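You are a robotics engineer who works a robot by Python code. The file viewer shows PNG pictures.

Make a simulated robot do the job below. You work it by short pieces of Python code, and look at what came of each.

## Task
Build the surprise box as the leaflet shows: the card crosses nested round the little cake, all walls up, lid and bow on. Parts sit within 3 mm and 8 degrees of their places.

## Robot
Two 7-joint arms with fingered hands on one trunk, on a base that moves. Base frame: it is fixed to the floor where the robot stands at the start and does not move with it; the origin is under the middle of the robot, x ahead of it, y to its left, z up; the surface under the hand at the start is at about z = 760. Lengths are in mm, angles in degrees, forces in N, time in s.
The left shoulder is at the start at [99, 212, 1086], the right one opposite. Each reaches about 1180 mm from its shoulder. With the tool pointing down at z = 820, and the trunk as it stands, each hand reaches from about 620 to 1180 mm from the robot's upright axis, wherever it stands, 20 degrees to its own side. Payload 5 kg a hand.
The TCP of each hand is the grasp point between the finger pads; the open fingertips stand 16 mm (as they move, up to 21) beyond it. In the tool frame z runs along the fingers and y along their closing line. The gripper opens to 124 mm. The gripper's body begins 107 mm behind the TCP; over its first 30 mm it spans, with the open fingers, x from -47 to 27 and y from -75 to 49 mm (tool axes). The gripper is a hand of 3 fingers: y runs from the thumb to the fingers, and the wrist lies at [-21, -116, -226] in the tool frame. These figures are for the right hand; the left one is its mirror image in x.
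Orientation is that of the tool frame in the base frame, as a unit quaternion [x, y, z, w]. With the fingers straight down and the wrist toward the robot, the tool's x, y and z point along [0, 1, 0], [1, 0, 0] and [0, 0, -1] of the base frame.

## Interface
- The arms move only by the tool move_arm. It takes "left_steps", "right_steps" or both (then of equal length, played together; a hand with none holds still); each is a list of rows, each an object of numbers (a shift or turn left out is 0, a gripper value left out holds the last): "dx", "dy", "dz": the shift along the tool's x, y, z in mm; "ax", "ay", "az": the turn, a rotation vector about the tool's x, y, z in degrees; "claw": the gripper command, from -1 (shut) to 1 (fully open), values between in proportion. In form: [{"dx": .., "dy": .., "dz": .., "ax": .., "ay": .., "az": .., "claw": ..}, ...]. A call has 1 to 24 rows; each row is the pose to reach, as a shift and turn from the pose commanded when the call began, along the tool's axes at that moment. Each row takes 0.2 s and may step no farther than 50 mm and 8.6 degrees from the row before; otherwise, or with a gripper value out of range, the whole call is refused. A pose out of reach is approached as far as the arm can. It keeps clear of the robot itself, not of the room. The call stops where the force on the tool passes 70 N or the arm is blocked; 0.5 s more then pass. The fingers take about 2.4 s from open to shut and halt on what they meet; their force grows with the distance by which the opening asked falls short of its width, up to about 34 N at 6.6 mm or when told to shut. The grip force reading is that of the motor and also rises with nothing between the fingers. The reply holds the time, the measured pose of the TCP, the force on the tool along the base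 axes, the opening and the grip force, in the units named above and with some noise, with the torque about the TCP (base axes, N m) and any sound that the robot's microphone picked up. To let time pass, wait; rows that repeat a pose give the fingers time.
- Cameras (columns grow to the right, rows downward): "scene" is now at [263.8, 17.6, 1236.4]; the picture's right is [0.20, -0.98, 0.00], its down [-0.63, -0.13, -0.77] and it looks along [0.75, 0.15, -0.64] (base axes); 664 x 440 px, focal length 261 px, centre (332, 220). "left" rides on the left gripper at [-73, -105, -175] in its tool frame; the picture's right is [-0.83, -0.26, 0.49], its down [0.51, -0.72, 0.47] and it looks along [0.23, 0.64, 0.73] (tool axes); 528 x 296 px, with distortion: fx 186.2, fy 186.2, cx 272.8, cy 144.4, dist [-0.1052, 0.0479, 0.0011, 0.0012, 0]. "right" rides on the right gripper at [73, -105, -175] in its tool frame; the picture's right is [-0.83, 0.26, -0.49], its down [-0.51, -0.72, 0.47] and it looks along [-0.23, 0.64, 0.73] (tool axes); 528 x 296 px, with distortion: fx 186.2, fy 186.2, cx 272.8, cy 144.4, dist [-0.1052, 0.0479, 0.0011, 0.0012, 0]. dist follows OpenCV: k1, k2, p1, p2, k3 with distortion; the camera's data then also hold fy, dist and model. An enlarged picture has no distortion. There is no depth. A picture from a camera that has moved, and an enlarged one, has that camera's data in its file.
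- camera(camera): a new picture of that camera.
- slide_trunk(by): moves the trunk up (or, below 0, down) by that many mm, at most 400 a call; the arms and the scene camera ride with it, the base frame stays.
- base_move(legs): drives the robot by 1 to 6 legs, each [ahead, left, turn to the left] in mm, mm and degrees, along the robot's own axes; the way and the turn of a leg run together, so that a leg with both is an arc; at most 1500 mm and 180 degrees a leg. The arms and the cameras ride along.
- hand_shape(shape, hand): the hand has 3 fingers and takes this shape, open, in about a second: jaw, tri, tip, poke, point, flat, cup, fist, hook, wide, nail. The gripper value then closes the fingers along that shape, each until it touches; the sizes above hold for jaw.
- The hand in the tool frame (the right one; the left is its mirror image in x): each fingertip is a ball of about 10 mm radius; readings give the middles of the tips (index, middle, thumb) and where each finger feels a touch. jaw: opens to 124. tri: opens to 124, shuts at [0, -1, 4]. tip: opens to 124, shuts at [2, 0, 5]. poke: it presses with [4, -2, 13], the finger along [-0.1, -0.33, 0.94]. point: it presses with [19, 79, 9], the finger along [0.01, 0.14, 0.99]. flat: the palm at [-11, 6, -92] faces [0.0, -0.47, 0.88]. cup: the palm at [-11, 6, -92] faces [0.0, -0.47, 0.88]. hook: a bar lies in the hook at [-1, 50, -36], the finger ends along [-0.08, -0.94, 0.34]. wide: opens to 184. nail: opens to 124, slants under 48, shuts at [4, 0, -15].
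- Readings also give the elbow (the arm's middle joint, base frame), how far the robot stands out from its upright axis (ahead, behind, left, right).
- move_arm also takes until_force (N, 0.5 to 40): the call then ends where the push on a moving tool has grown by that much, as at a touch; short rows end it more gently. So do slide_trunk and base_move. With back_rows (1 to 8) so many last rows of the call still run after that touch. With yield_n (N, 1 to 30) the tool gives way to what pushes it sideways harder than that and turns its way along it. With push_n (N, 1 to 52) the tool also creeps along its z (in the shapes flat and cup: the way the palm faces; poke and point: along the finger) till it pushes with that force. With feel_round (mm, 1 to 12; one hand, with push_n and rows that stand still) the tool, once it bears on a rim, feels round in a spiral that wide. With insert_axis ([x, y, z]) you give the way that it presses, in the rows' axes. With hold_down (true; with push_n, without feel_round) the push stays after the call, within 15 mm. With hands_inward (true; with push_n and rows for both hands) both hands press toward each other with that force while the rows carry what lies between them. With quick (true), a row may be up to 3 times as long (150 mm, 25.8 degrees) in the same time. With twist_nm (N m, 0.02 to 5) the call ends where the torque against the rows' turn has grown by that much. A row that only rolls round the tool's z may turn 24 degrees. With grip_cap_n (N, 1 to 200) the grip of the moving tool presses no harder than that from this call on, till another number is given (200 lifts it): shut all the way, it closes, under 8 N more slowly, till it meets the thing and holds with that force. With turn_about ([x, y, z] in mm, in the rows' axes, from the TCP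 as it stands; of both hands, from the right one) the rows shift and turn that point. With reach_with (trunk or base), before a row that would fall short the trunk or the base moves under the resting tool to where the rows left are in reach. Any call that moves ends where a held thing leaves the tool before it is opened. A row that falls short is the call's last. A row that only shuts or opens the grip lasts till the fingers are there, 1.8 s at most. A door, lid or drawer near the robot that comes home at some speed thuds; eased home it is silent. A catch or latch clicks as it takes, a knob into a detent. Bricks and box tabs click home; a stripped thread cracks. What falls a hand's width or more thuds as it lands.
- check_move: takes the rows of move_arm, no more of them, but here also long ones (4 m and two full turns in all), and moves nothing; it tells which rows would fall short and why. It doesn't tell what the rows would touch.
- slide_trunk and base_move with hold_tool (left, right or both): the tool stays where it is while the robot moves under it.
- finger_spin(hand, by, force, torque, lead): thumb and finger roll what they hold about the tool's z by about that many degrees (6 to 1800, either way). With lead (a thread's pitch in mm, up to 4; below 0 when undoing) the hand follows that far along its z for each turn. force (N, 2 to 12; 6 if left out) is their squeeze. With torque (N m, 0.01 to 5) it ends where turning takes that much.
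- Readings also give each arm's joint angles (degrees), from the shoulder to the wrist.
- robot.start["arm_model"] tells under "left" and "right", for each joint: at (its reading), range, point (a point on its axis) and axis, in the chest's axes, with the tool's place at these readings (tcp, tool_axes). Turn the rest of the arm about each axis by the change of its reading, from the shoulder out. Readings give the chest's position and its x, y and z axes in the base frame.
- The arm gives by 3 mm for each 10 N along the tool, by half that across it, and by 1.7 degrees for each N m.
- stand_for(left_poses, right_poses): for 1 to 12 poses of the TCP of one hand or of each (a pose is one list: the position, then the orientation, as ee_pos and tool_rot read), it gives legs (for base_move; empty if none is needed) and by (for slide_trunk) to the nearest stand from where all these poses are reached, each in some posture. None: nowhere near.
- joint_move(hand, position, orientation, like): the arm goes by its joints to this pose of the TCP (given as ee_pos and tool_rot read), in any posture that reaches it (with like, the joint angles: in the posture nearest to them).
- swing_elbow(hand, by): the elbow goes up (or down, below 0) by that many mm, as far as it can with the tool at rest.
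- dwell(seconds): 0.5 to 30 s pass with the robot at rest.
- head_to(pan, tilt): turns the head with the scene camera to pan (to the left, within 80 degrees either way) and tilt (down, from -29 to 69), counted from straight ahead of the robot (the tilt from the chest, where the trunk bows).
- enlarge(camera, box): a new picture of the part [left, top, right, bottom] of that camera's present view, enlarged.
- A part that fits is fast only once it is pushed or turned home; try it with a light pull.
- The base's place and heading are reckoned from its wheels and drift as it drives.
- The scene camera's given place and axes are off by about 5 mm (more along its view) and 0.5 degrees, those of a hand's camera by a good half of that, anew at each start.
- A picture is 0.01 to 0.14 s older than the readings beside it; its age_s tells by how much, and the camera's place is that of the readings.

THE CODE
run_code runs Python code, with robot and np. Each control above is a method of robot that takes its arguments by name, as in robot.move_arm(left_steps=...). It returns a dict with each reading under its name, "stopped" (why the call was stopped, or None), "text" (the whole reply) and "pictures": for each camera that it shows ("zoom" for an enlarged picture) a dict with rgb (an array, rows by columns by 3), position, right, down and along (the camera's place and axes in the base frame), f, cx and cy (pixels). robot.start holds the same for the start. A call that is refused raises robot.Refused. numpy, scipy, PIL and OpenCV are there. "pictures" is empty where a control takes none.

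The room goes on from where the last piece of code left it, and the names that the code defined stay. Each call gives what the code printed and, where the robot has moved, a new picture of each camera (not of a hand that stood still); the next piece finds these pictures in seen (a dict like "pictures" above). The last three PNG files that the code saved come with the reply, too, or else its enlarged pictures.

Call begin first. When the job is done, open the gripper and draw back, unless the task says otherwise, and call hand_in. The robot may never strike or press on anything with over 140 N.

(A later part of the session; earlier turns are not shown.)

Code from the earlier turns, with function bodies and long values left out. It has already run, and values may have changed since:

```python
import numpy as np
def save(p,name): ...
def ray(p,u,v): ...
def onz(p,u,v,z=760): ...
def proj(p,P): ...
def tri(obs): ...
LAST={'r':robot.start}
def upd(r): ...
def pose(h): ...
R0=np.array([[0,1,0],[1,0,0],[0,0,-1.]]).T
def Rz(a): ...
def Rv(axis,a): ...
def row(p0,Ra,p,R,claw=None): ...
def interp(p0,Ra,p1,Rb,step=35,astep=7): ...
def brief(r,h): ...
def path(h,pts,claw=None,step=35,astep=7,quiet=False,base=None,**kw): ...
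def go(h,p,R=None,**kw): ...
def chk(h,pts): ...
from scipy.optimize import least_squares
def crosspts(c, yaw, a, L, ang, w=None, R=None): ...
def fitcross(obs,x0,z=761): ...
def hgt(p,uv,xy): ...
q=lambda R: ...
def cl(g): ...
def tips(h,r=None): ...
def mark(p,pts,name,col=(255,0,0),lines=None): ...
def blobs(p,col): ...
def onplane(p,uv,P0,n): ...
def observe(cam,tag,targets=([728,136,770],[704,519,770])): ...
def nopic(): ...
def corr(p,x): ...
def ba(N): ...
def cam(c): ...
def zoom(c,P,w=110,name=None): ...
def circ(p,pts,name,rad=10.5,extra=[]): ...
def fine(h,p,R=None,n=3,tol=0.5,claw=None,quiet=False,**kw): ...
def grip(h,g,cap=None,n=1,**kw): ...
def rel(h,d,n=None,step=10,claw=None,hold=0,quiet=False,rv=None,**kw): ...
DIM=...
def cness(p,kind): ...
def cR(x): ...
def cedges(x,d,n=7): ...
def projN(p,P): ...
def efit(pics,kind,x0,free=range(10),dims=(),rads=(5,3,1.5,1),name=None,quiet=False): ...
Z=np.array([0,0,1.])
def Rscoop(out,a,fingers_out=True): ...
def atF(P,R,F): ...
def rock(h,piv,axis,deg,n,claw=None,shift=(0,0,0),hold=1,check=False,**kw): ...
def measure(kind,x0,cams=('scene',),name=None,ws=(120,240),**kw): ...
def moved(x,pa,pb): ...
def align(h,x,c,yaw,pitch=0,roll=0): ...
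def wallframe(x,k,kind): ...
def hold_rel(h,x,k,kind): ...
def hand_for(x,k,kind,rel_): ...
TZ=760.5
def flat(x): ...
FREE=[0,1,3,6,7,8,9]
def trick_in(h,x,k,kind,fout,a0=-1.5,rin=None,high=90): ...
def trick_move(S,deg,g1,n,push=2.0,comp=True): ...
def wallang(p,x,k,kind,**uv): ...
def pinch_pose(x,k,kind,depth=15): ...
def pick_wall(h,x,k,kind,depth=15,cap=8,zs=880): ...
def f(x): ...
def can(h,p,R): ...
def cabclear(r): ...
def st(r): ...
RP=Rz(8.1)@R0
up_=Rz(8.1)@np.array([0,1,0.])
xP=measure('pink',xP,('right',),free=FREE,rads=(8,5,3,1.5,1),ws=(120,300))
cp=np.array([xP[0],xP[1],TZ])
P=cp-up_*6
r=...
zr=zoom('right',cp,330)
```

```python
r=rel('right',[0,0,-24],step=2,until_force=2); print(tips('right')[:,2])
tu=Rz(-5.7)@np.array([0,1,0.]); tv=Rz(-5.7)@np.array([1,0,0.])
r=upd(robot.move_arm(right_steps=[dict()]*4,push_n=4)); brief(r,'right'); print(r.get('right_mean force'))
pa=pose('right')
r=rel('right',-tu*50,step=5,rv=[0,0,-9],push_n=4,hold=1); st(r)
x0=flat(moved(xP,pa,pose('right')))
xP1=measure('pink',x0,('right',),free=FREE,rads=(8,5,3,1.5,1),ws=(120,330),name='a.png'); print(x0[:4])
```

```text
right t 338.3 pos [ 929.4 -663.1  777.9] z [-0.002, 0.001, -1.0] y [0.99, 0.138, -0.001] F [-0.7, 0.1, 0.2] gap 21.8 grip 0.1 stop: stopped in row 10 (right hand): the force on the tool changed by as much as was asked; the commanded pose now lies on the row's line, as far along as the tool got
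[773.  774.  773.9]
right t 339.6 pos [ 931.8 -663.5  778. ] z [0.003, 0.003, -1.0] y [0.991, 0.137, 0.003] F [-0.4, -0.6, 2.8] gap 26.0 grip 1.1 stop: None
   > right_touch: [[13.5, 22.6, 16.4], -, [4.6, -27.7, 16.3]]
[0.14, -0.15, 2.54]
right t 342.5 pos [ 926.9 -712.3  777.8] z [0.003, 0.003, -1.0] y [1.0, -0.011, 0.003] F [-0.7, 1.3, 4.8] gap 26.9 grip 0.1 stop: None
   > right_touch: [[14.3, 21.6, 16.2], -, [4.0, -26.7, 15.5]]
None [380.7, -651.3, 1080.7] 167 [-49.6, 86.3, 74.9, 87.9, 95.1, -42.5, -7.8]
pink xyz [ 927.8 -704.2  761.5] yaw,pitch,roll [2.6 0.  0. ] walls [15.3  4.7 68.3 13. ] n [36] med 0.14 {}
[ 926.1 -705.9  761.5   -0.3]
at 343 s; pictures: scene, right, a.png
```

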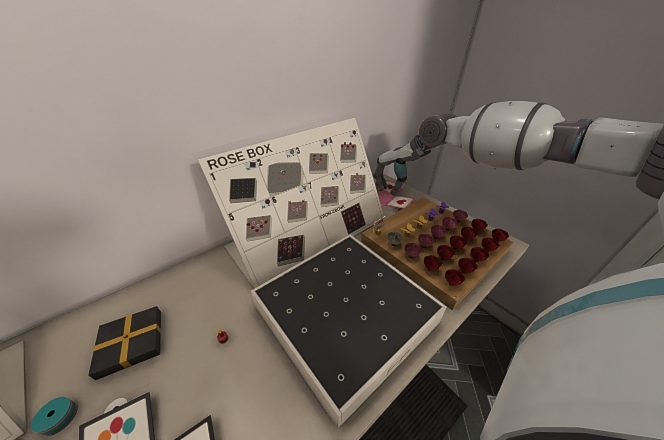

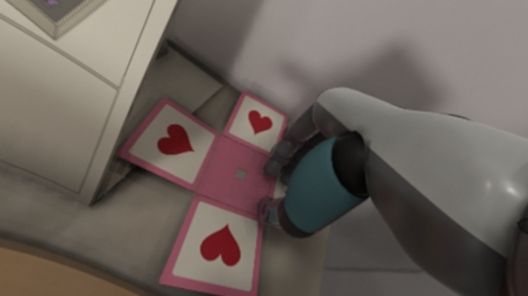

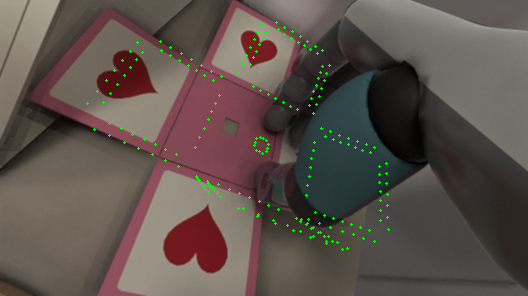

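```python
zr=zoom('right',[927,-685,765],330)
xP1=efit([zr],'pink',[927,-683,761.5,2,0,0,14,14,14,14],free=FREE,rads=(8,5,3,1.5,1),name='a.png')
zr2=zoom('right',[1030,-680,770],150,'b.png')
zs=zoom('scene',[900,-720,780],90,'c.png')
```

```text
pink xyz [ 930.2 -677.5  761.5] yaw,pitch,roll [6.1 0.  0. ] walls [ 12.   12.3   9.7 -21. ] n [139] med 0.33 {}
at 343 s; pictures: a.png, b.png, c.png
```

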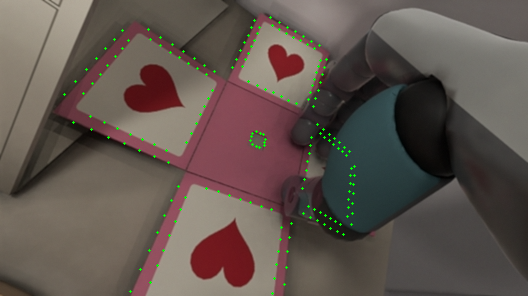

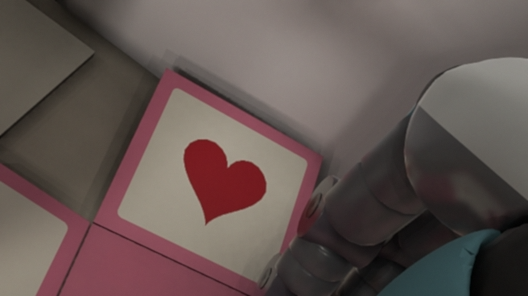

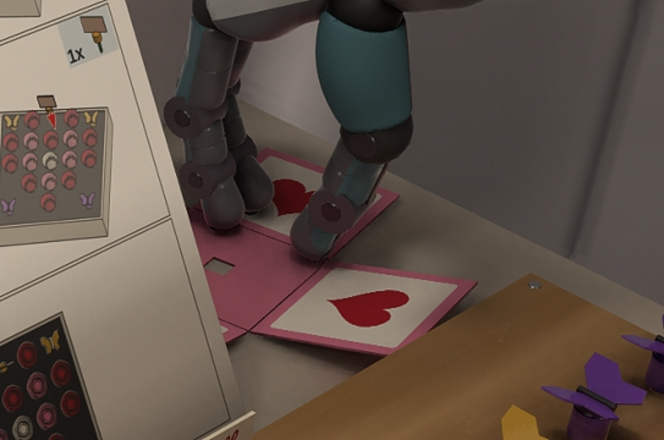

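```python
r=rel('right',[0,0,12],step=4); r=go('right',[925,-770,860],Rz(0)@R0,step=15); st(r)
x0=xP1.copy(); x0[6:]=[14,14,14,6]
xP=measure('pink',x0,('right',),free=FREE,rads=(8,5,3,1.5,1),ws=(120,280),name='a.png')
xP=measure('pink',xP,('scene',),free=[0,1,3,8,9],rads=(5,3,1.5,1),ws=(80,280),name='b.png')
```

```text
right t 343.6 pos [ 927.  -713.   786.1] z [0.003, 0.003, -1.0] y [1.0, -0.008, 0.003] F [-0.7, 0.1, 0.1] gap 25.5 grip 0.1 stop: None
right t 345.5 pos [ 924.3 -769.   862. ] z [-0.0, -0.003, -1.0] y [1.0, -0.008, 0.0] F [-0.2, -0.3, 0.3] gap 25.5 grip 0.2 stop: None
None [383.6, -655.9, 1089.1] 164 [-42.6, 86.7, 78.6, 80.2, 98.6, -54.1, -15.7]
pink xyz [ 928.6 -679.   761.5] yaw,pitch,roll [6.2 0.  0. ] walls [11.8 10.4 12.8 -1.7] n [191] med 0.23 {}
pink xyz [ 928.6 -677.3  761.5] yaw,pitch,roll [6. 0. 0.] walls [11.8 10.4 13.8  1.4] n [112] med 0.09 {}
at 345 s; pictures: scene, right, a.png, b.png
```

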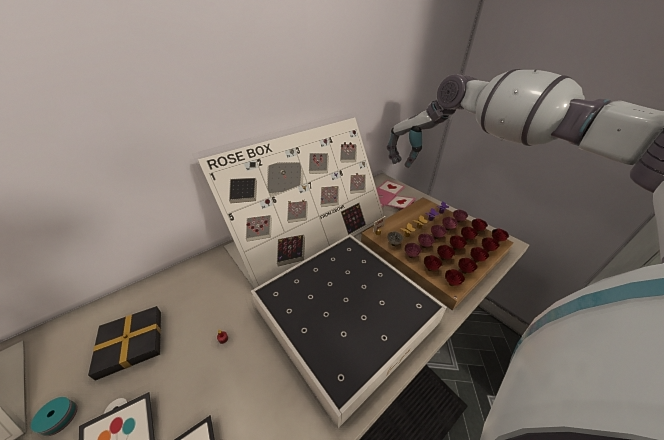

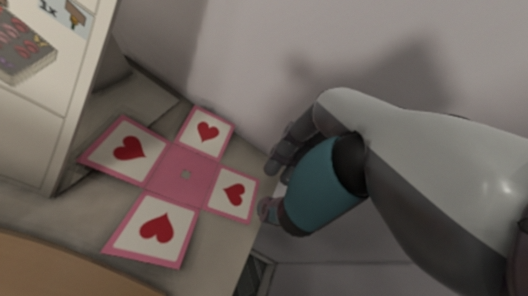

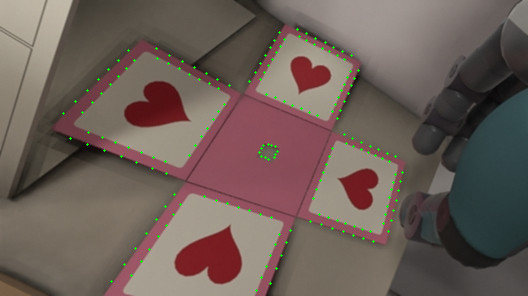

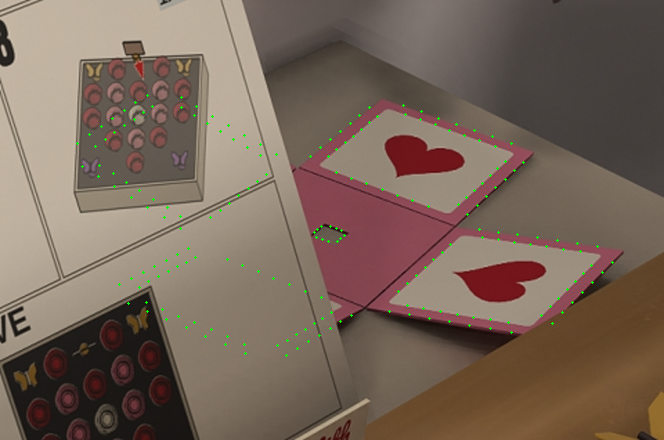

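```python
r=go('right',[905,-740,870],Rz(6)@R0,step=15)
r=upd(robot.hand_shape(shape='tip',hand='right')); r=grip('right',122,cap=200); print(r['right_fingertips'])
cp=np.array([928.6,-678,TZ]); pu=Rz(6)@np.array([0,1,0.]); pv=Rz(6)@np.array([1,0,0.])
RP=Rv(pv,22)@Rz(6)@R0; print(RP[:,2])
F=np.array(r['right_fingertips'])[[0,2]].mean(0)
P=atF(cp+pu*52-pv*3+Z*14.5,RP,F); print(P)
r=go('right',P+Z*45-pu*15,RP,step=15); st(r)
zr=zoom('right',cp+pu*40,400); circ(zr,tips('right')[[0,2]],'a.png',extra=[cp+pu*52-pv*3+s_*pv*70 for s_ in(-1,1)])
zs=zoom('scene',cp+Z*60,110,'b.png')
```

```text
right t 346.6 pos [ 905.5 -739.6  869.3] z [-0.004, -0.002, -1.0] y [0.995, 0.105, -0.004] F [-0.1, -0.3, -0.6] gap 25.5 grip 0.0 stop: None
right t 352.7 pos [ 905.4 -739.5  869.4] z [-0.006, -0.0, -1.0] y [0.995, 0.105, -0.006] F [0.2, -0.3, -0.2] gap 111.2 grip 0.0 stop: None
[[0.9, 65.3, 4.8], [-12.7, -4.9, -56.9], [-0.5, -70.8, 1.8]]
[-0.   0.4 -0.9]
[ 923.1 -627.7  778. ]
right t 354.9 pos [ 923.9 -643.4  822.3] z [-0.038, 0.372, -0.928] y [0.994, 0.107, 0.002] F [0.7, -0.6, -0.4] gap 111.2 grip 0.0 stop: None
None [393.8, -654.0, 1085.0] 171 [-41.8, 87.5, 70.0, 83.4, 124.2, -53.4, -21.5]
at 356 s; pictures: scene, right, a.png, b.png
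```

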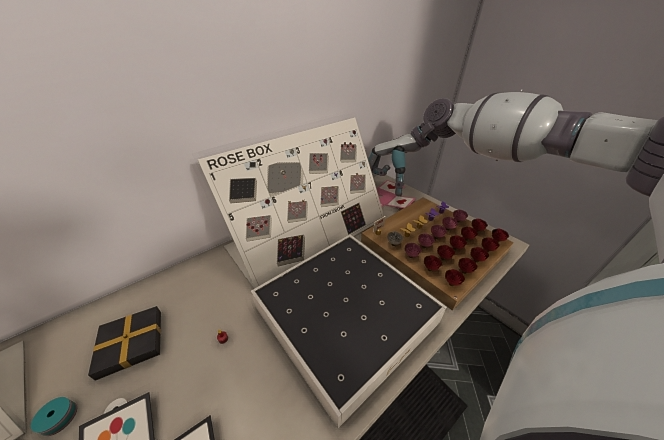

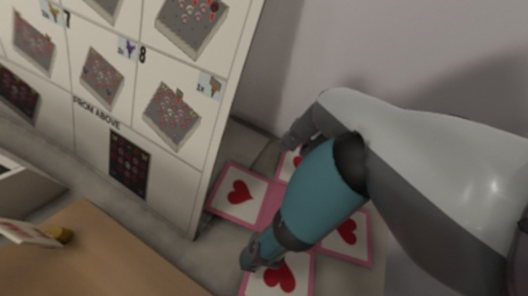

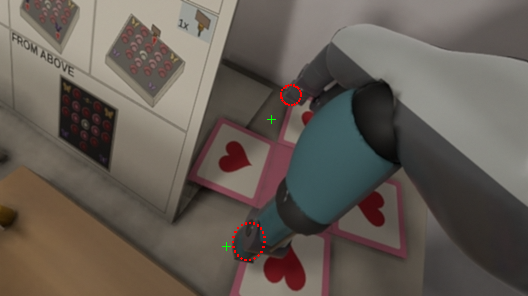

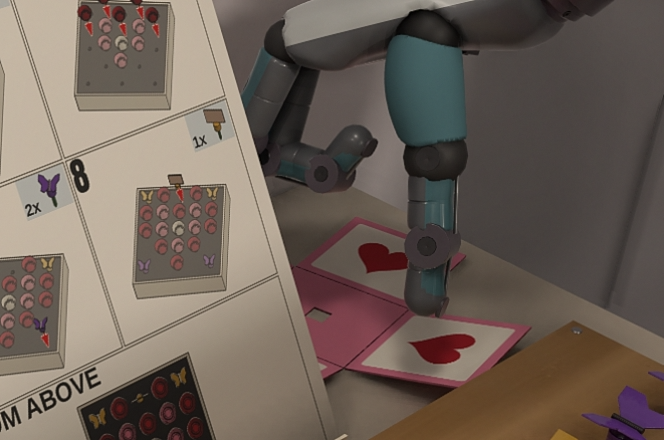

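```python
r=go('right',P+Z*18,RP,step=10)
r=rel('right',[0,0,-24],step=2,until_force=1.5); print(tips('right')[[0,2]])
r=rel('right',[0,0,1.5],n=1,hold=1)
pa=pose('right'); print(tips('right')[[0,2]])
r=rel('right',-tu*45-tv*5,step=5,rv=[0,0,-11.7],hold=1,until_force=4); st(r)
x0=flat(moved(xP,pa,pose('right'))); x0[:2]+=tu[:2]*4
xP1=measure('pink',x0,('scene','right'),free=[0,1,3],rads=(8,5,3,1.5,1),ws=(80,330),name='a.png'); print(x0[:4])
```

```text
right t 358.7 pos [ 922.1 -628.1  796.8] z [-0.038, 0.372, -0.927] y [0.994, 0.106, 0.002] F [0.3, 1.0, -0.4] gap 111.2 grip 0.0 stop: None
right t 362.1 pos [ 922.3 -625.7  772.6] z [-0.038, 0.372, -0.927] y [0.994, 0.106, 0.002] F [0.4, 1.0, 0.1] gap 117.1 grip 0.1 stop: stopped in row 12 (right hand): the force on the tool changed by as much as was asked; the commanded pose now lies on the row's line, as far along as the tool got
[[ 994.3 -615.8  770.7]
 [ 851.9 -633.   770.6]]
right t 362.8 pos [ 921.3 -627.2  774.6] z [-0.038, 0.369, -0.929] y [0.994, 0.107, 0.002] F [0.3, 0.4, -0.2] gap 109.2 grip 0.0 stop: None
[[ 990.4 -617.8  772.3]
 [ 850.9 -634.6  772.6]]
right t 365.4 pos [ 914.8 -671.8  774.5] z [0.042, 0.372, -0.927] y [0.995, -0.099, 0.005] F [0.1, -0.2, -0.3] gap 109.2 grip 0.0 stop: None
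None [368.8, -650.5, 1074.0] 163 [-42.5, 84.8, 65.2, 85.2, 120.5, -42.7, -13.1]
pink xyz [ 918.5 -717.1  761.5] yaw,pitch,roll [-4.9  0.   0. ] walls [11.8 10.4 13.8  1.4] n [85, 78] med 0.31 {}
[ 912.1 -718.3  761.5   -5.8]
at 366 s; pictures: scene, right, a.png
```

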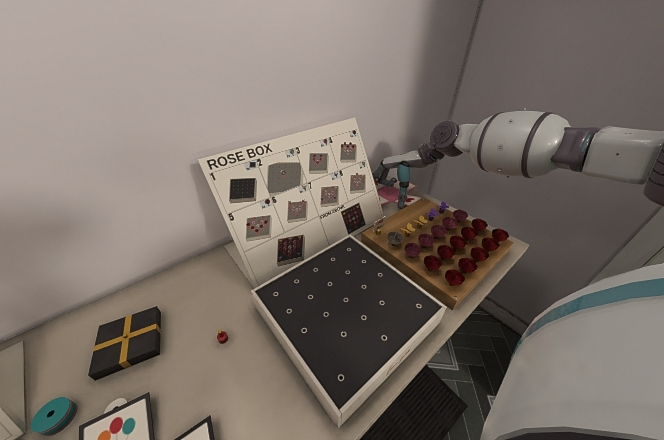

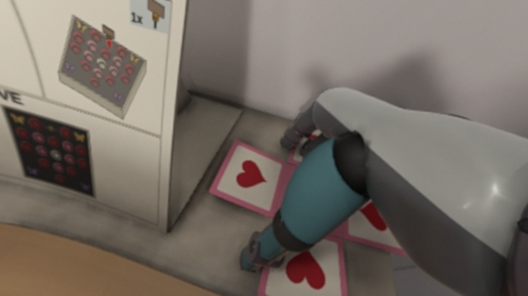

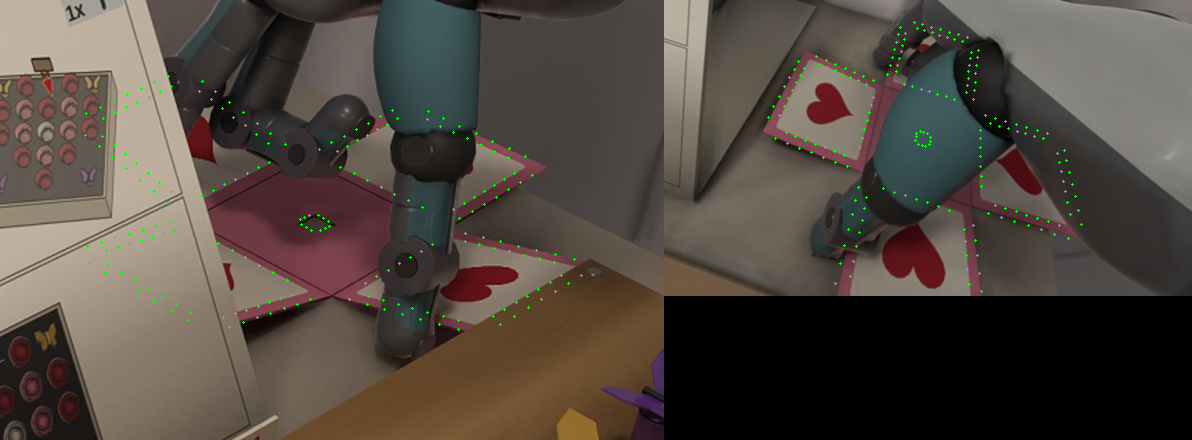

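```python
pa=pose('right')
r=rel('right',-tu*45,step=5,hold=1,until_force=4); st(r)
x0=flat(moved(xP1,pa,pose('right')))
r=rel('right',tu*6+Z*50,step=8)
r=go('right',[860,-800,880],Rz(-5)@R0,step=15,claw=cl(40)); st(r)
zs=zoom('scene',[870,-760,770],90); zr=zoom('right',[870,-745,770],300)
xP=efit([zs,zr],'pink',x0,free=FREE,rads=(8,5,3,1.5,1)); save(zs,'a.png'); save(zr,'b.png')
```

```text
right t 370.2 pos [ 911.9 -716.2  773.6] z [0.044, 0.373, -0.927] y [0.995, -0.1, 0.006] F [-0.3, 0.2, -0.6] gap 109.2 grip 0.1 stop: None
None [382.8, -654.1, 1075.9] 165 [-40.9, 86.2, 63.1, 77.6, 126.8, -45.8, -21.0]
right t 372.2 pos [ 908.8 -713.   824.7] z [0.042, 0.372, -0.927] y [0.995, -0.099, 0.005] F [-1.2, 0.1, 0.0] gap 109.2 grip 0.1 stop: None
right t 374.3 pos [ 860.8 -797.7  880.9] z [-0.003, -0.003, -1.0] y [0.996, -0.089, -0.003] F [0.0, -0.2, -0.4] gap 38.8 grip 0.0 stop: None
None [332.6, -650.5, 1069.1] 152 [-35.7, 79.7, 77.2, 83.9, 93.9, -58.9, -13.1]
pink xyz [ 914.  -763.   761.5] yaw,pitch,roll [-4.1  0.   0. ] walls [13.8 13.5 13.7  1.3] n [188, 196] med 0.25 {}
at 374 s; pictures: scene, right, a.png, b.png
```

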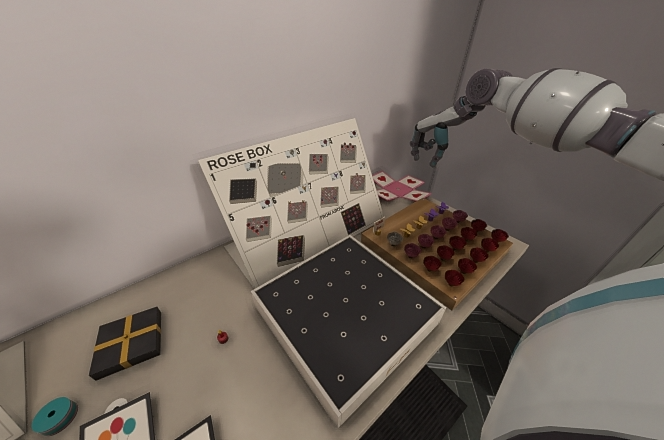

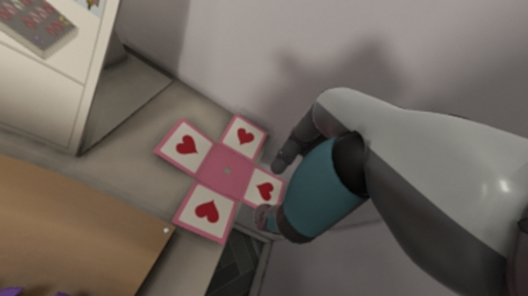

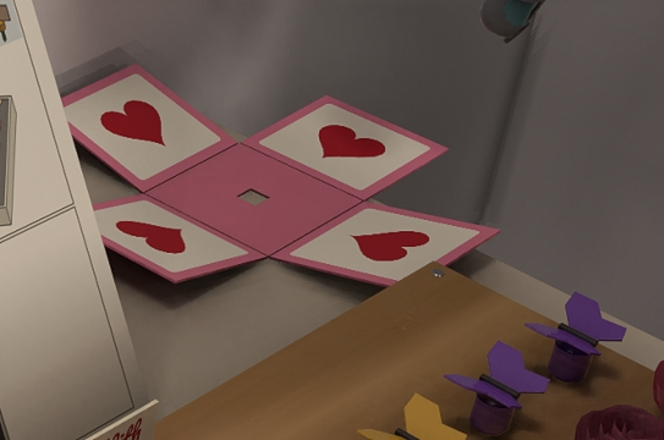

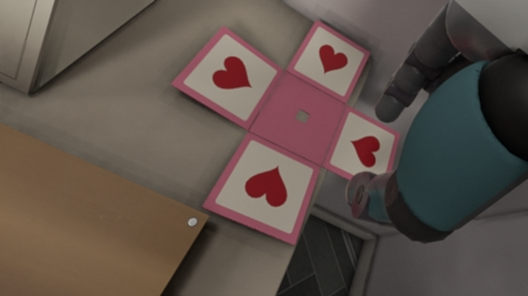

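```python
print('tray corner',tri([(zs,437,261),(zr,210,213)]))
print('edge',onz(zs,500,260,TZ),onz(zs,660,342,TZ),onz(zr,318,190,TZ),onz(zr,277,293,TZ))
print(crosspts(xP[:3],xP[3],74.8,72.6,xP[6:]))
print('butterfly',onz(zs,580,300,840),onz(zs,625,330,835))
```

```text
tray corner (array([ 804.6, -726.5,  792.3]), [1.7, 1.7])
edge [ 802.2 -797.   760.5] [ 720.8 -785.9  760.5] [ 853.3 -801.8  760.5] [ 774.2 -795.5  760.5]
{'b0': array([ 948.7, -802.9,  761.5]), 'w0a': array([1019. , -807.9,  778.9]), 'w0b': array([1024.3, -733.3,  778.9]), 'b1': array([ 954. , -728.3,  761.5]), 'w1a': array([ 959. , -657.9,  778.5]), 'w1b': array([ 884.4, -652.6,  778.5]), 'b2': array([ 879.4, -723. ,  761.5]), 'w2a': array([ 809. , -718. ,  778.7]), 'w2b': array([ 803.7, -792.6,  778.7]), 'b3': array([ 874.1, -797.6,  761.5]), 'w3a': array([ 869. , -870. ,  763.1]), 'w3b': array([ 943.6, -875.3,  763.1]), 'c': array([ 914. , -763. ,  761.5])}
butterfly [ 721.6 -666.9  840. ] [ 702.9 -667.8  835. ]
at 374 s; pictures: none, as the robot has not moved
```

```python
r=upd(robot.hand_shape(shape='jaw',hand='right'))
xs=xP.copy(); xs[:2]-=tu[:2]*7
S=trick_in('right',xs,2,'pink',False,a0=-1.0,high=100); st(LAST['r'])
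circ(zoom('scene',S['c']+S['out']*60+Z*25,90),tips('right'),'a.png')
```

```text
right t 381.8 pos [ 839.8 -762.1  777.8] z [-0.013, -0.007, -1.0] y [0.997, -0.078, -0.012] F [0.8, 0.9, 0.4] gap 82.1 grip 0.1 stop: stopped in row 7 (right hand): the force on the tool changed by as much as was asked; the commanded pose now lies on the row's line, as far along as the tool got
h [11.4 11.9 15.1] r [ 22.4  22.9 125.6]
stopped in row 7 (right hand): the force on the tool changed by as much as was asked; the commanded pose now lies on the row's line, as far along as the tool got [306.9, -649.2, 1064.5] 151 [-39.6, 76.8, 68.2, 90.5, 92.3, -46.7, -10.4]
at 382 s; pictures: scene, right, a.png
```

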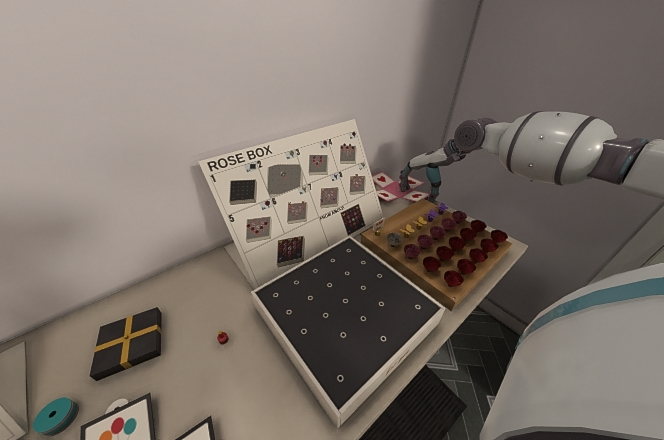

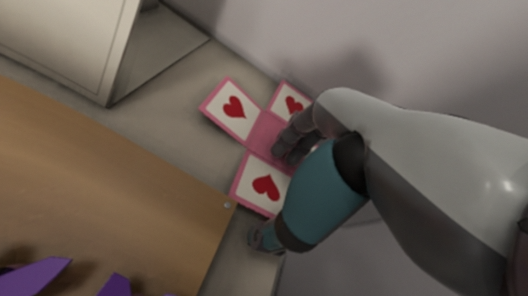

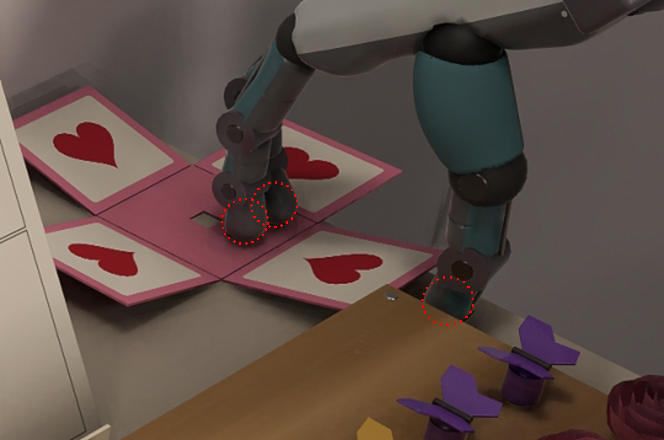

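```python
r=rel('right',[0,0,-1.5],n=1,hold=1)
r=trick_move(S,0,71,3,push=None)
r=trick_move(S,15,60,7,push=2.5,comp=True)
x0=xP.copy(); x0[8]=33
x1=measure('pink',x0,('scene',),free=[0,1,3,8],rads=(8,5,3,1.5,1),ws=(90,330),name='a.png')
```

```text
right t 382.3 pos [ 839.8 -762.   777.6] z [-0.013, -0.007, -1.0] y [0.997, -0.078, -0.012] F [0.6, 0.2, 1.1] gap 82.0 grip 0.1 stop: None
   > right_touch: [-, [-9.9, 50.9, 16.3], -]
right t 383.8 pos [ 845.  -760.7  777.3] z [-0.013, -0.007, -1.0] y [0.997, -0.078, -0.012] F [-0.5, 0.2, 0.7] gap 68.5 grip 1.6 stop: None
   > right_touch: [[14.0, 47.3, 16.6], -, [-0.3, -34.7, 0.2]]
h [11.  11.4 14.6] r [ 25.1  23.7 113.2] [-0.35, 0.01, 0.83]
right t 385.7 pos [ 852.4 -761.2  787.3] z [-0.265, 0.016, -0.964] y [0.962, -0.069, -0.265] F [0.7, -0.3, 3.6] gap 59.9 grip 2.0 stop: None
   > right_touch: [[14.5, 42.5, 16.2], -, [0.1, -31.8, -7.6]]
h [11.3 11.2 33.2] r [ 24.5  23.1 100.8] [0.67, -0.39, 5.14]
pink xyz [ 918.5 -761.2  761.5] yaw,pitch,roll [-3.3  0.   0. ] walls [13.8 13.5 37.1  1.3] n [156] med 0.1 {}
at 386 s; pictures: scene, right, a.png
```

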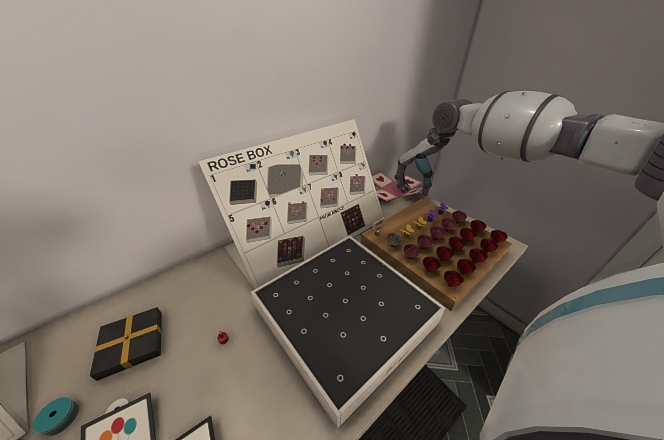

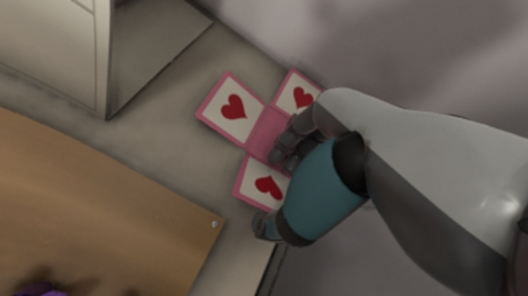

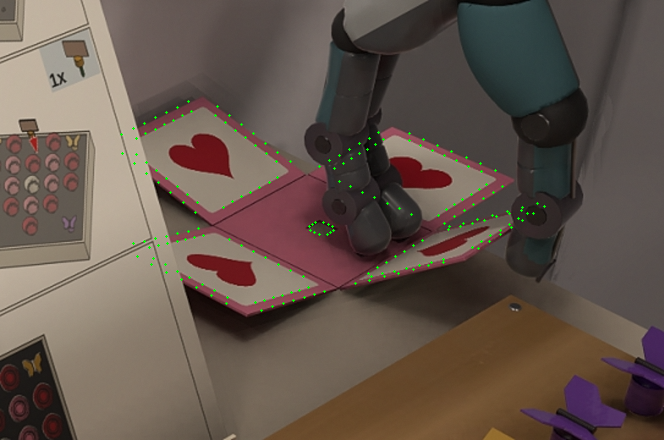

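```python
r=trick_move(S,7,46,6,push=2.5,comp=True)
x0=x1.copy(); x0[8]=52
x1=measure('pink',x0,('scene',),free=[0,1,3,8],rads=(8,5,3,1.5,1),ws=(90,330),name='a.png')
```

```text
right t 388.0 pos [ 860.7 -762.   789.2] z [-0.382, 0.025, -0.924] y [0.921, -0.07, -0.383] F [0.5, 0.1, 3.8] gap 46.4 grip 2.4 stop: None
   > right_touch: [[13.1, 33.2, 16.1], -, [1.0, -30.8, -19.2]]
h [11.9 11.2 38.4] r [24.8 23.9 83.3] [0.5, -0.1, 4.48]
pink xyz [ 918.8 -761.1  761.5] yaw,pitch,roll [-2.8  0.   0. ] walls [13.8 13.5 52.1  1.3] n [131] med 0.16 {}
at 388 s; pictures: scene, right, a.png
```

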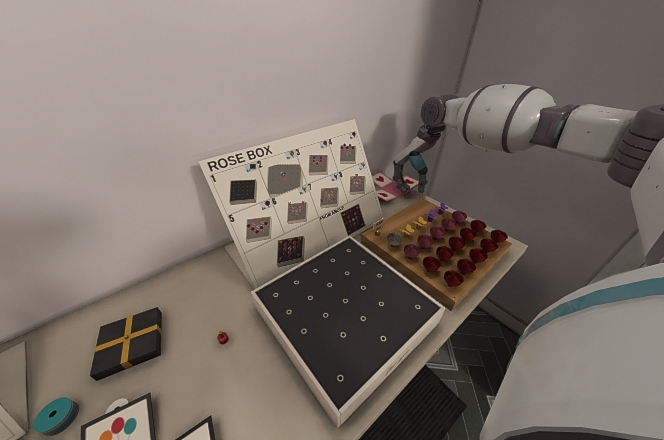

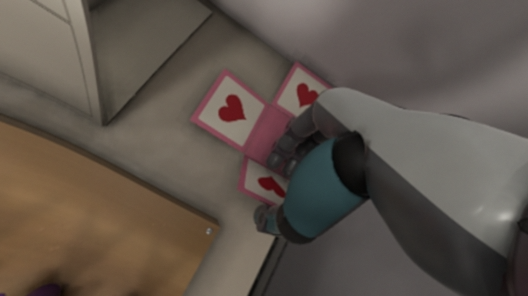

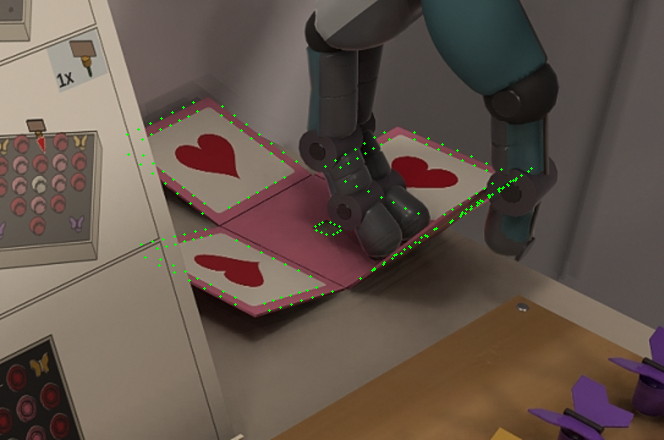

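```python
r=trick_move(S,0,33,5,push=2.5,comp=True)
x0=x1.copy(); x0[8]=62
x1=measure('pink',x0,('scene',),free=[0,1,3,8],rads=(8,5,3,1.5,1),ws=(90,330))
r=trick_move(S,0,46,4,push=None,comp=True)
x1=measure('pink',x1,('scene',),free=[0,1,3,8],rads=(5,3,1.5,1),ws=(90,330),name='a.png')
def pinch_pose(x,k,kind,depth=15,fout=True):
    o,W=wallframe(np.array(x,float),k,kind); out=Rz(x[3]+90*k)@np.array([1,0,0.]); R=Rscoop(out,90-x[6+k],fout)
    return o+W[:,0]*(DIM[kind]['L']-depth)-R[:,2]*4.5,R
p1,R1=pinch_pose(x1,2,'pink',16,False); print(p1,pose('right')[0],can('right',p1,R1))
```

```text
right t 389.9 pos [ 867.5 -762.5  785.7] z [-0.385, 0.022, -0.923] y [0.92, -0.068, -0.385] F [-0.2, -0.3, 1.5] gap 37.5 grip 2.9 stop: None
   > right_touch: [[13.0, 26.8, 15.7], -, -]
h [11.6 10.1 32.1] r [24.1 22.1 71. ] [0.04, -0.57, 3.14]
pink xyz [ 920.4 -760.4  761.5] yaw,pitch,roll [-2.2  0.   0. ] walls [13.8 13.5 60.1  1.3] n [117] med 0.17 {}
right t 391.6 pos [ 863.9 -764.3  787.8] z [-0.382, 0.025, -0.924] y [0.921, -0.067, -0.383] F [-1.2, -0.6, 5.7] gap 45.0 grip 0.0 stop: None
   > right_touch: [[12.9, 32.9, 15.7], -, -]
h [10.7 10.1 36.5] r [21.6 21.7 82. ] [-1.72, 0.02, 4.13]
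pink xyz [ 921.3 -760.6  761.5] yaw,pitch,roll [-2.  0.  0.] walls [13.8 13.5 60.4  1.3] n [120] med 0.13 {}
[ 853.8 -758.3  814.6] [ 863.9 -764.3  787.8] every row is in reach
at 392 s; pictures: scene, a.png
```

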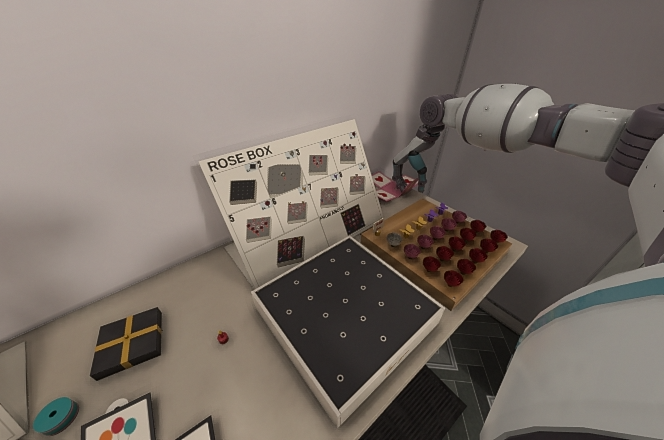

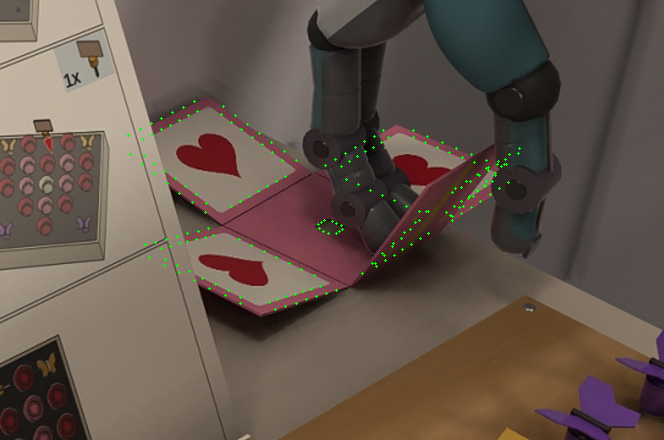

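```python
p,R=pose('right')
mid=interp(p,R,p1,R1,1000,27)[0]
r=path('right',[(p+Z*6,R),(mid[0]+Z*3,mid[1])],step=5,astep=5); st(r)
if r['right_elbow'][2]>980 and cabclear(r)>125:
    r=go('right',p1,R1,step=5,astep=5); st(r)
    r=fine('right',p1,R1,n=1,claw=cl(30))
x1=measure('pink',x1,('scene',),free=[0,1,3,8],rads=(5,3,1.5,1),ws=(110,330),name='a.png')
```

```text
right t 393.7 pos [ 859.4 -759.8  802.2] z [0.059, -0.002, -0.998] y [0.997, -0.052, 0.059] F [0.6, 0.0, -0.1] gap 46.1 grip 0.1 stop: None
None [307.8, -647.8, 1057.4] 152 [-34.5, 76.5, 66.5, 90.4, 93.7, -46.2, -12.7]
right t 395.3 pos [ 853.2 -757.1  815.6] z [0.495, -0.019, -0.869] y [0.868, -0.029, 0.495] F [0.4, -1.2, 0.9] gap 46.1 grip 0.1 stop: None
None [224.3, -619.9, 986.5] 180 [-24.8, 63.9, 58.7, 96.5, 109.3, -24.4, -35.5]
right t 396.3 pos [ 852.9 -760.1  815. ] z [0.491, -0.015, -0.871] y [0.871, -0.031, 0.491] F [-0.3, 0.0, 1.1] gap 30.8 grip 0.0 stop: None
pink xyz [ 922.5 -761.1  761.5] yaw,pitch,roll [-2.4  0.   0. ] walls [13.8 13.5 60.3  1.3] n [131] med 0.13 {}
at 396 s; pictures: scene, right, a.png
```

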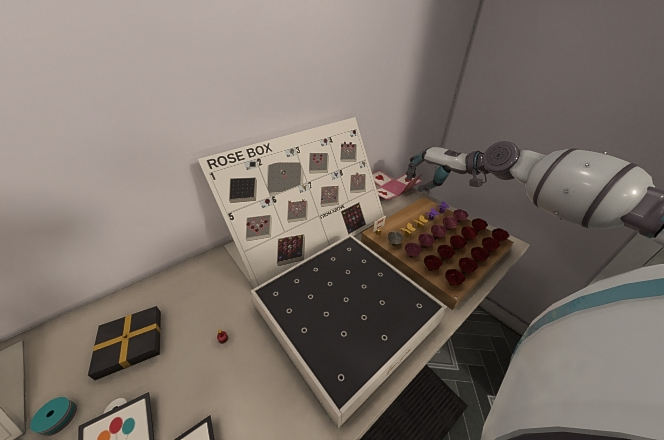

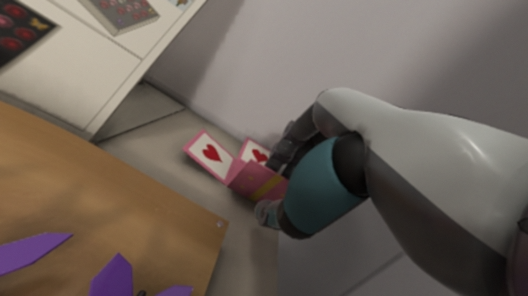

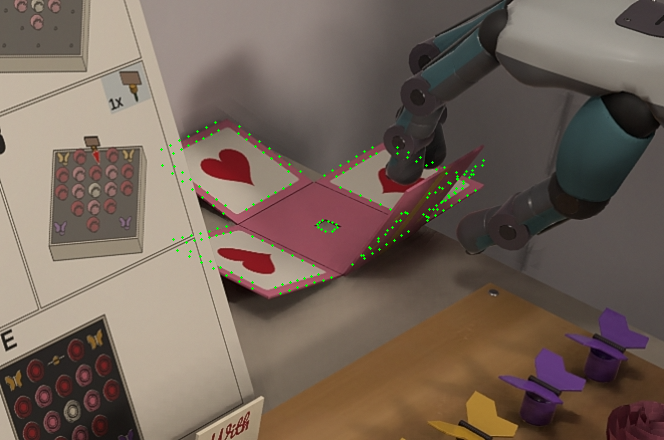

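```python
r=grip('right',0,cap=10,n=3)
r=rel('right',-tv*10+Z*6,step=3); r=rel('right',-tv*8+Z*28,step=5,hold=1); st(r)
x0=x1.copy(); x0[:3]+=-tv*18+Z*28; x0[4]=8; x0[8]=54
x2=measure('pink',x0,('scene',),rads=(10,6,3,1.5,1),ws=(110,330),name='a.png')
```

```text
right t 398.3 pos [ 852.9 -760.1  815.5] z [0.491, -0.015, -0.871] y [0.871, -0.031, 0.491] F [0.1, -0.5, 0.5] gap 0.0 grip 10.0 stop: None
   > right_touch: [[8.0, 0.2, 5.7], [-16.2, -0.3, 4.9], [0.6, -2.0, 2.9]]
right t 399.5 pos [ 845.  -758.1  819.8] z [0.489, -0.02, -0.872] y [0.871, -0.03, 0.49] F [-0.2, 0.4, 0.3] gap 0.0 grip 9.7 stop: None
   > right_touch: [[7.2, -0.9, 5.0], [-16.0, 0.8, 4.0], [0.3, -2.3, 3.8]]
right t 401.1 pos [ 835.4 -758.8  849.2] z [0.493, -0.019, -0.87] y [0.869, -0.032, 0.494] F [0.0, 0.0, -1.0] gap 0.0 grip 10.1 stop: None
   > right_touch: [[7.3, 0.5, 3.6], [-15.3, -0.6, 4.3], [-0.5, -2.3, 4.1]]
None [209.0, -609.2, 986.4] 191 [-26.7, 61.9, 64.6, 98.8, 106.7, -28.6, -32.2]
pink xyz [ 912.3 -758.8  774.2] yaw,pitch,roll [-1.3 11.7  0.1] walls [13.8 29.8 50.2 16.2] n [50] med 0.31 {}
at 401 s; pictures: scene, right, a.png
```

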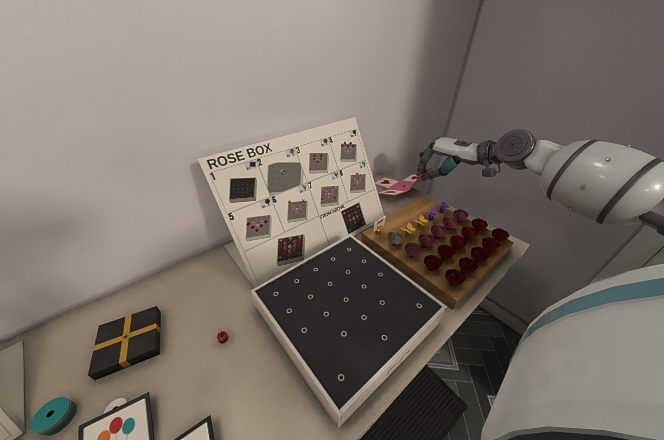

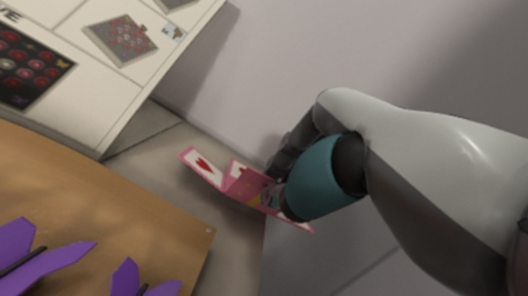

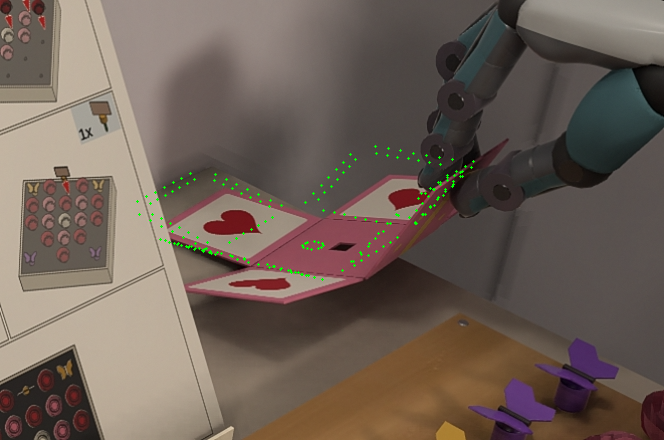

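```python
def clickfit(obs,kind,x0,free=range(10)):
    d=DIM[kind]; x=np.array(x0,float); free=list(free)
    def f(y):
        xx=x.copy(); xx[free]=y; P=crosspts(xx[:3],0,d['a'],d['L'],xx[6:],d['w'],R=cR(xx))
        return np.concatenate([proj(p,P[k])-uv for p,o in obs for k,uv in o.items()]+[(y-x[free])*0.02])
    s=least_squares(f,x[free]); x[free]=s.x; print('click',x,np.abs(s.fun).max().round(1)); return x
zs=zoom('scene',x0[:3]+Z*5,110)
x2=clickfit([(zs,dict(b0=(322,219),b1=(250,263),b2=(363,279),w0a=(236,170),w0b=(168,232),w1a=(187,290),w1b=(285,303),c=(342,246)))],'pink',[900,-760,780,-2,25,0,14,14,35,1])
x2=efit([zs],'pink',x2,rads=(3,1.5,1))
r=rel('right',-tv*5+Z*45,step=5,hold=1); st(r)
x0=x2.copy(); x0[:3]+=-tv*5+Z*40
x3=measure('pink',x0,('scene',),rads=(10,6,3,1.5,1),ws=(110,330),name='a.png')
```

```text
click [ 934.4 -835.9  732.7   -1.9   18.1   -7.    19.3   17.4   35.     1. ] 8.0
pink xyz [ 892.6 -756.2  783. ] yaw,pitch,roll [-0.8 18.4 -1.2] walls [13.  13.4 37.1  0.8] n [128] med 0.09 {}
right t 403.4 pos [ 829.  -757.7  891.8] z [0.491, -0.018, -0.871] y [0.871, -0.03, 0.491] F [1.2, 0.1, -0.2] gap 0.0 grip 10.4 stop: None
   > right_touch: [[8.3, 0.5, 3.8], [-16.3, 0.1, 4.1], [-0.4, -1.8, 3.9]]
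None [204.6, -611.3, 997.2] 189 [-28.5, 61.9, 70.6, 100.1, 104.6, -32.4, -28.2]
pink xyz [ 888.4 -747.5  825.5] yaw,pitch,roll [11.8 14.6 15.3] walls [-124.4   -2.9   40.1   11.3] n [55] med 0.36 {}
at 403 s; pictures: scene, right, a.png
```

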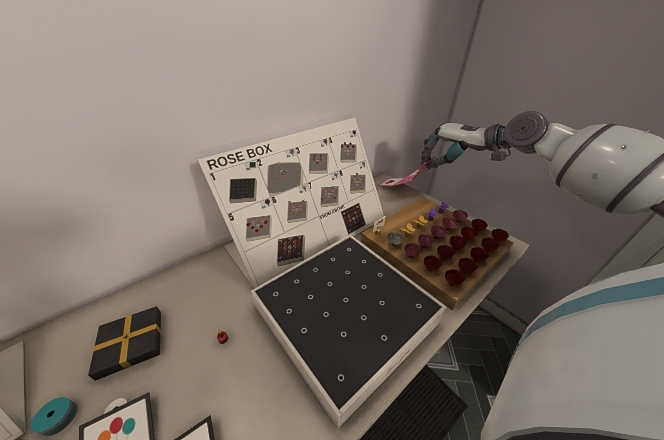

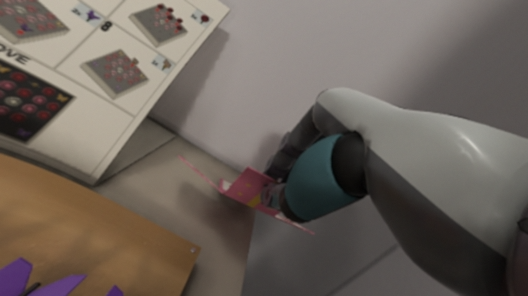

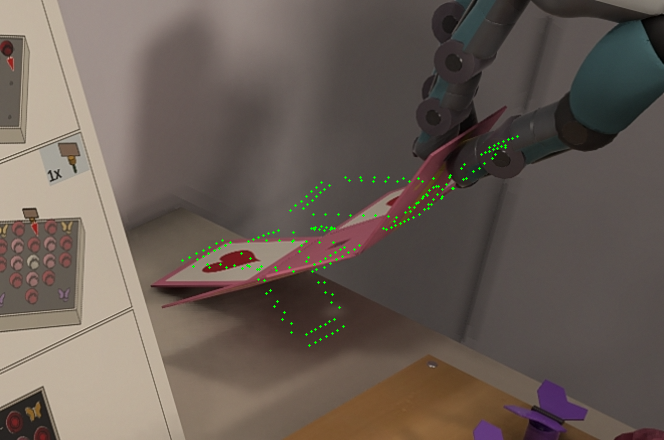

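```python
r=rel('right',-tv*10+Z*60,step=8); st(r)
r=rel('right',-tv*40+Z*110,step=10,hold=1); st(r)
p,R=pose('right'); zs=zoom('scene',p+[50,0,-70],170,'a.png')
```

```text
right t 405.5 pos [ 820.5 -755.9  953.7] z [0.491, -0.015, -0.871] y [0.871, -0.031, 0.491] F [0.8, 0.0, -0.4] gap 0.0 grip 9.8 stop: None
   > right_touch: [[7.9, -0.1, 4.2], [-15.6, -0.3, 3.6], [-0.4, -1.7, 4.0]]
None [202.7, -613.3, 1010.8] 187 [-31.8, 62.3, 79.9, 101.4, 103.6, -37.7, -23.4]
right t 408.3 pos [ 781.4 -752.5 1063.6] z [0.491, -0.015, -0.871] y [0.871, -0.031, 0.491] F [-0.4, 0.0, 0.4] gap 0.0 grip 10.3 stop: None
   > right_touch: [[7.8, -0.2, 3.7], [-15.5, 1.1, 3.5], [-0.4, -1.9, 4.3]]
None [194.7, -612.2, 1021.0] 188 [-31.9, 61.7, 93.8, 102.7, 102.6, -50.7, -18.0]
at 408 s; pictures: scene, right, a.png
```

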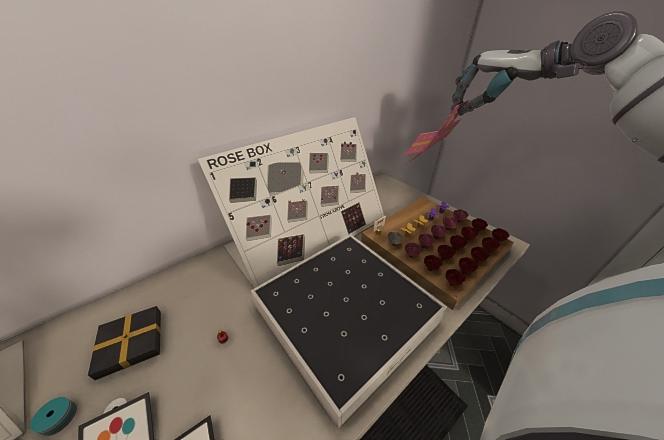

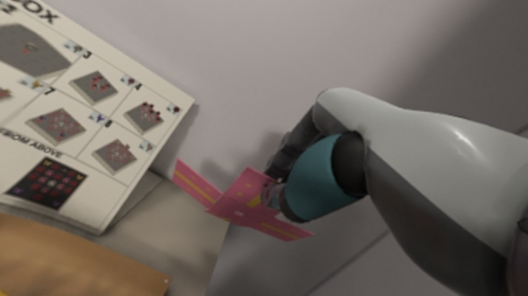

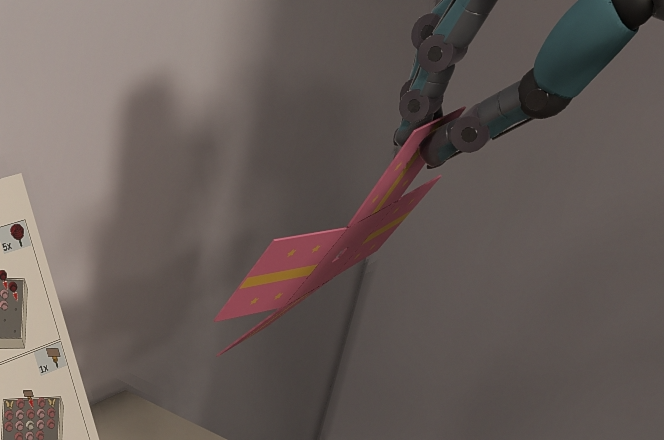

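```python
p,R=pose('right')
r=go('right',[790,-620,1080],R,step=15); st(r)
r=upd(robot.base_move(legs=[[-130,40,0]])); print(r['robot x, y, heading'],r['right_ee_pos']); st(r)
r=go('right',[760,-400,1080],R,step=15); st(r)
upd(robot.head_to(pan=-10,tilt=40))
r=upd(robot.base_move(legs=[[-146,43,0]])); print(r['robot x, y, heading'],r['right_ee_pos'],r['left_ee_pos'],r['left_elbow']); st(r)
```

```text
right t 410.6 pos [ 787.9 -620.6 1080.1] z [0.491, -0.018, -0.871] y [0.871, -0.03, 0.491] F [-0.2, -0.1, 0.1] gap 0.0 grip 10.3 stop: None
   > right_touch: [[7.7, -0.6, 4.3], [-16.1, 1.4, 3.7], [1.6, -2.4, 3.8]]
None [173.9, -605.4, 1031.4] 195 [-36.7, 59.8, 99.2, 120.9, 91.3, -48.7, 3.6]
[150.8, 78.1, -0.0] [660.0, -579.2, 1078.7]
None [46.9, -564.3, 1030.7] 236 [-36.7, 59.8, 99.1, 120.9, 91.4, -48.6, 3.6]
right t 415.8 pos [ 761.2 -402.  1081.5] z [0.491, -0.018, -0.871] y [0.871, -0.03, 0.491] F [0.7, 0.0, -0.4] gap 0.0 grip 9.8 stop: None
   > right_touch: [[8.2, -0.4, 4.3], [-16.5, 1.0, 3.2], [1.0, -2.8, 4.2]]
None [178.4, -605.4, 1068.8] 195 [-35.9, 76.9, 94.6, 133.3, 63.3, -54.0, 41.0]
[0.9, 125.0, -0.2] [610.2, -357.9, 1081.4] [568.6, 521.0, 1029.7] [138.3, 813.7, 1103.4]
None [27.7, -564.5, 1071.8] 236 [-35.9, 76.9, 94.6, 133.3, 63.3, -53.9, 40.9]
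at 419 s; pictures: scene, right, left
```

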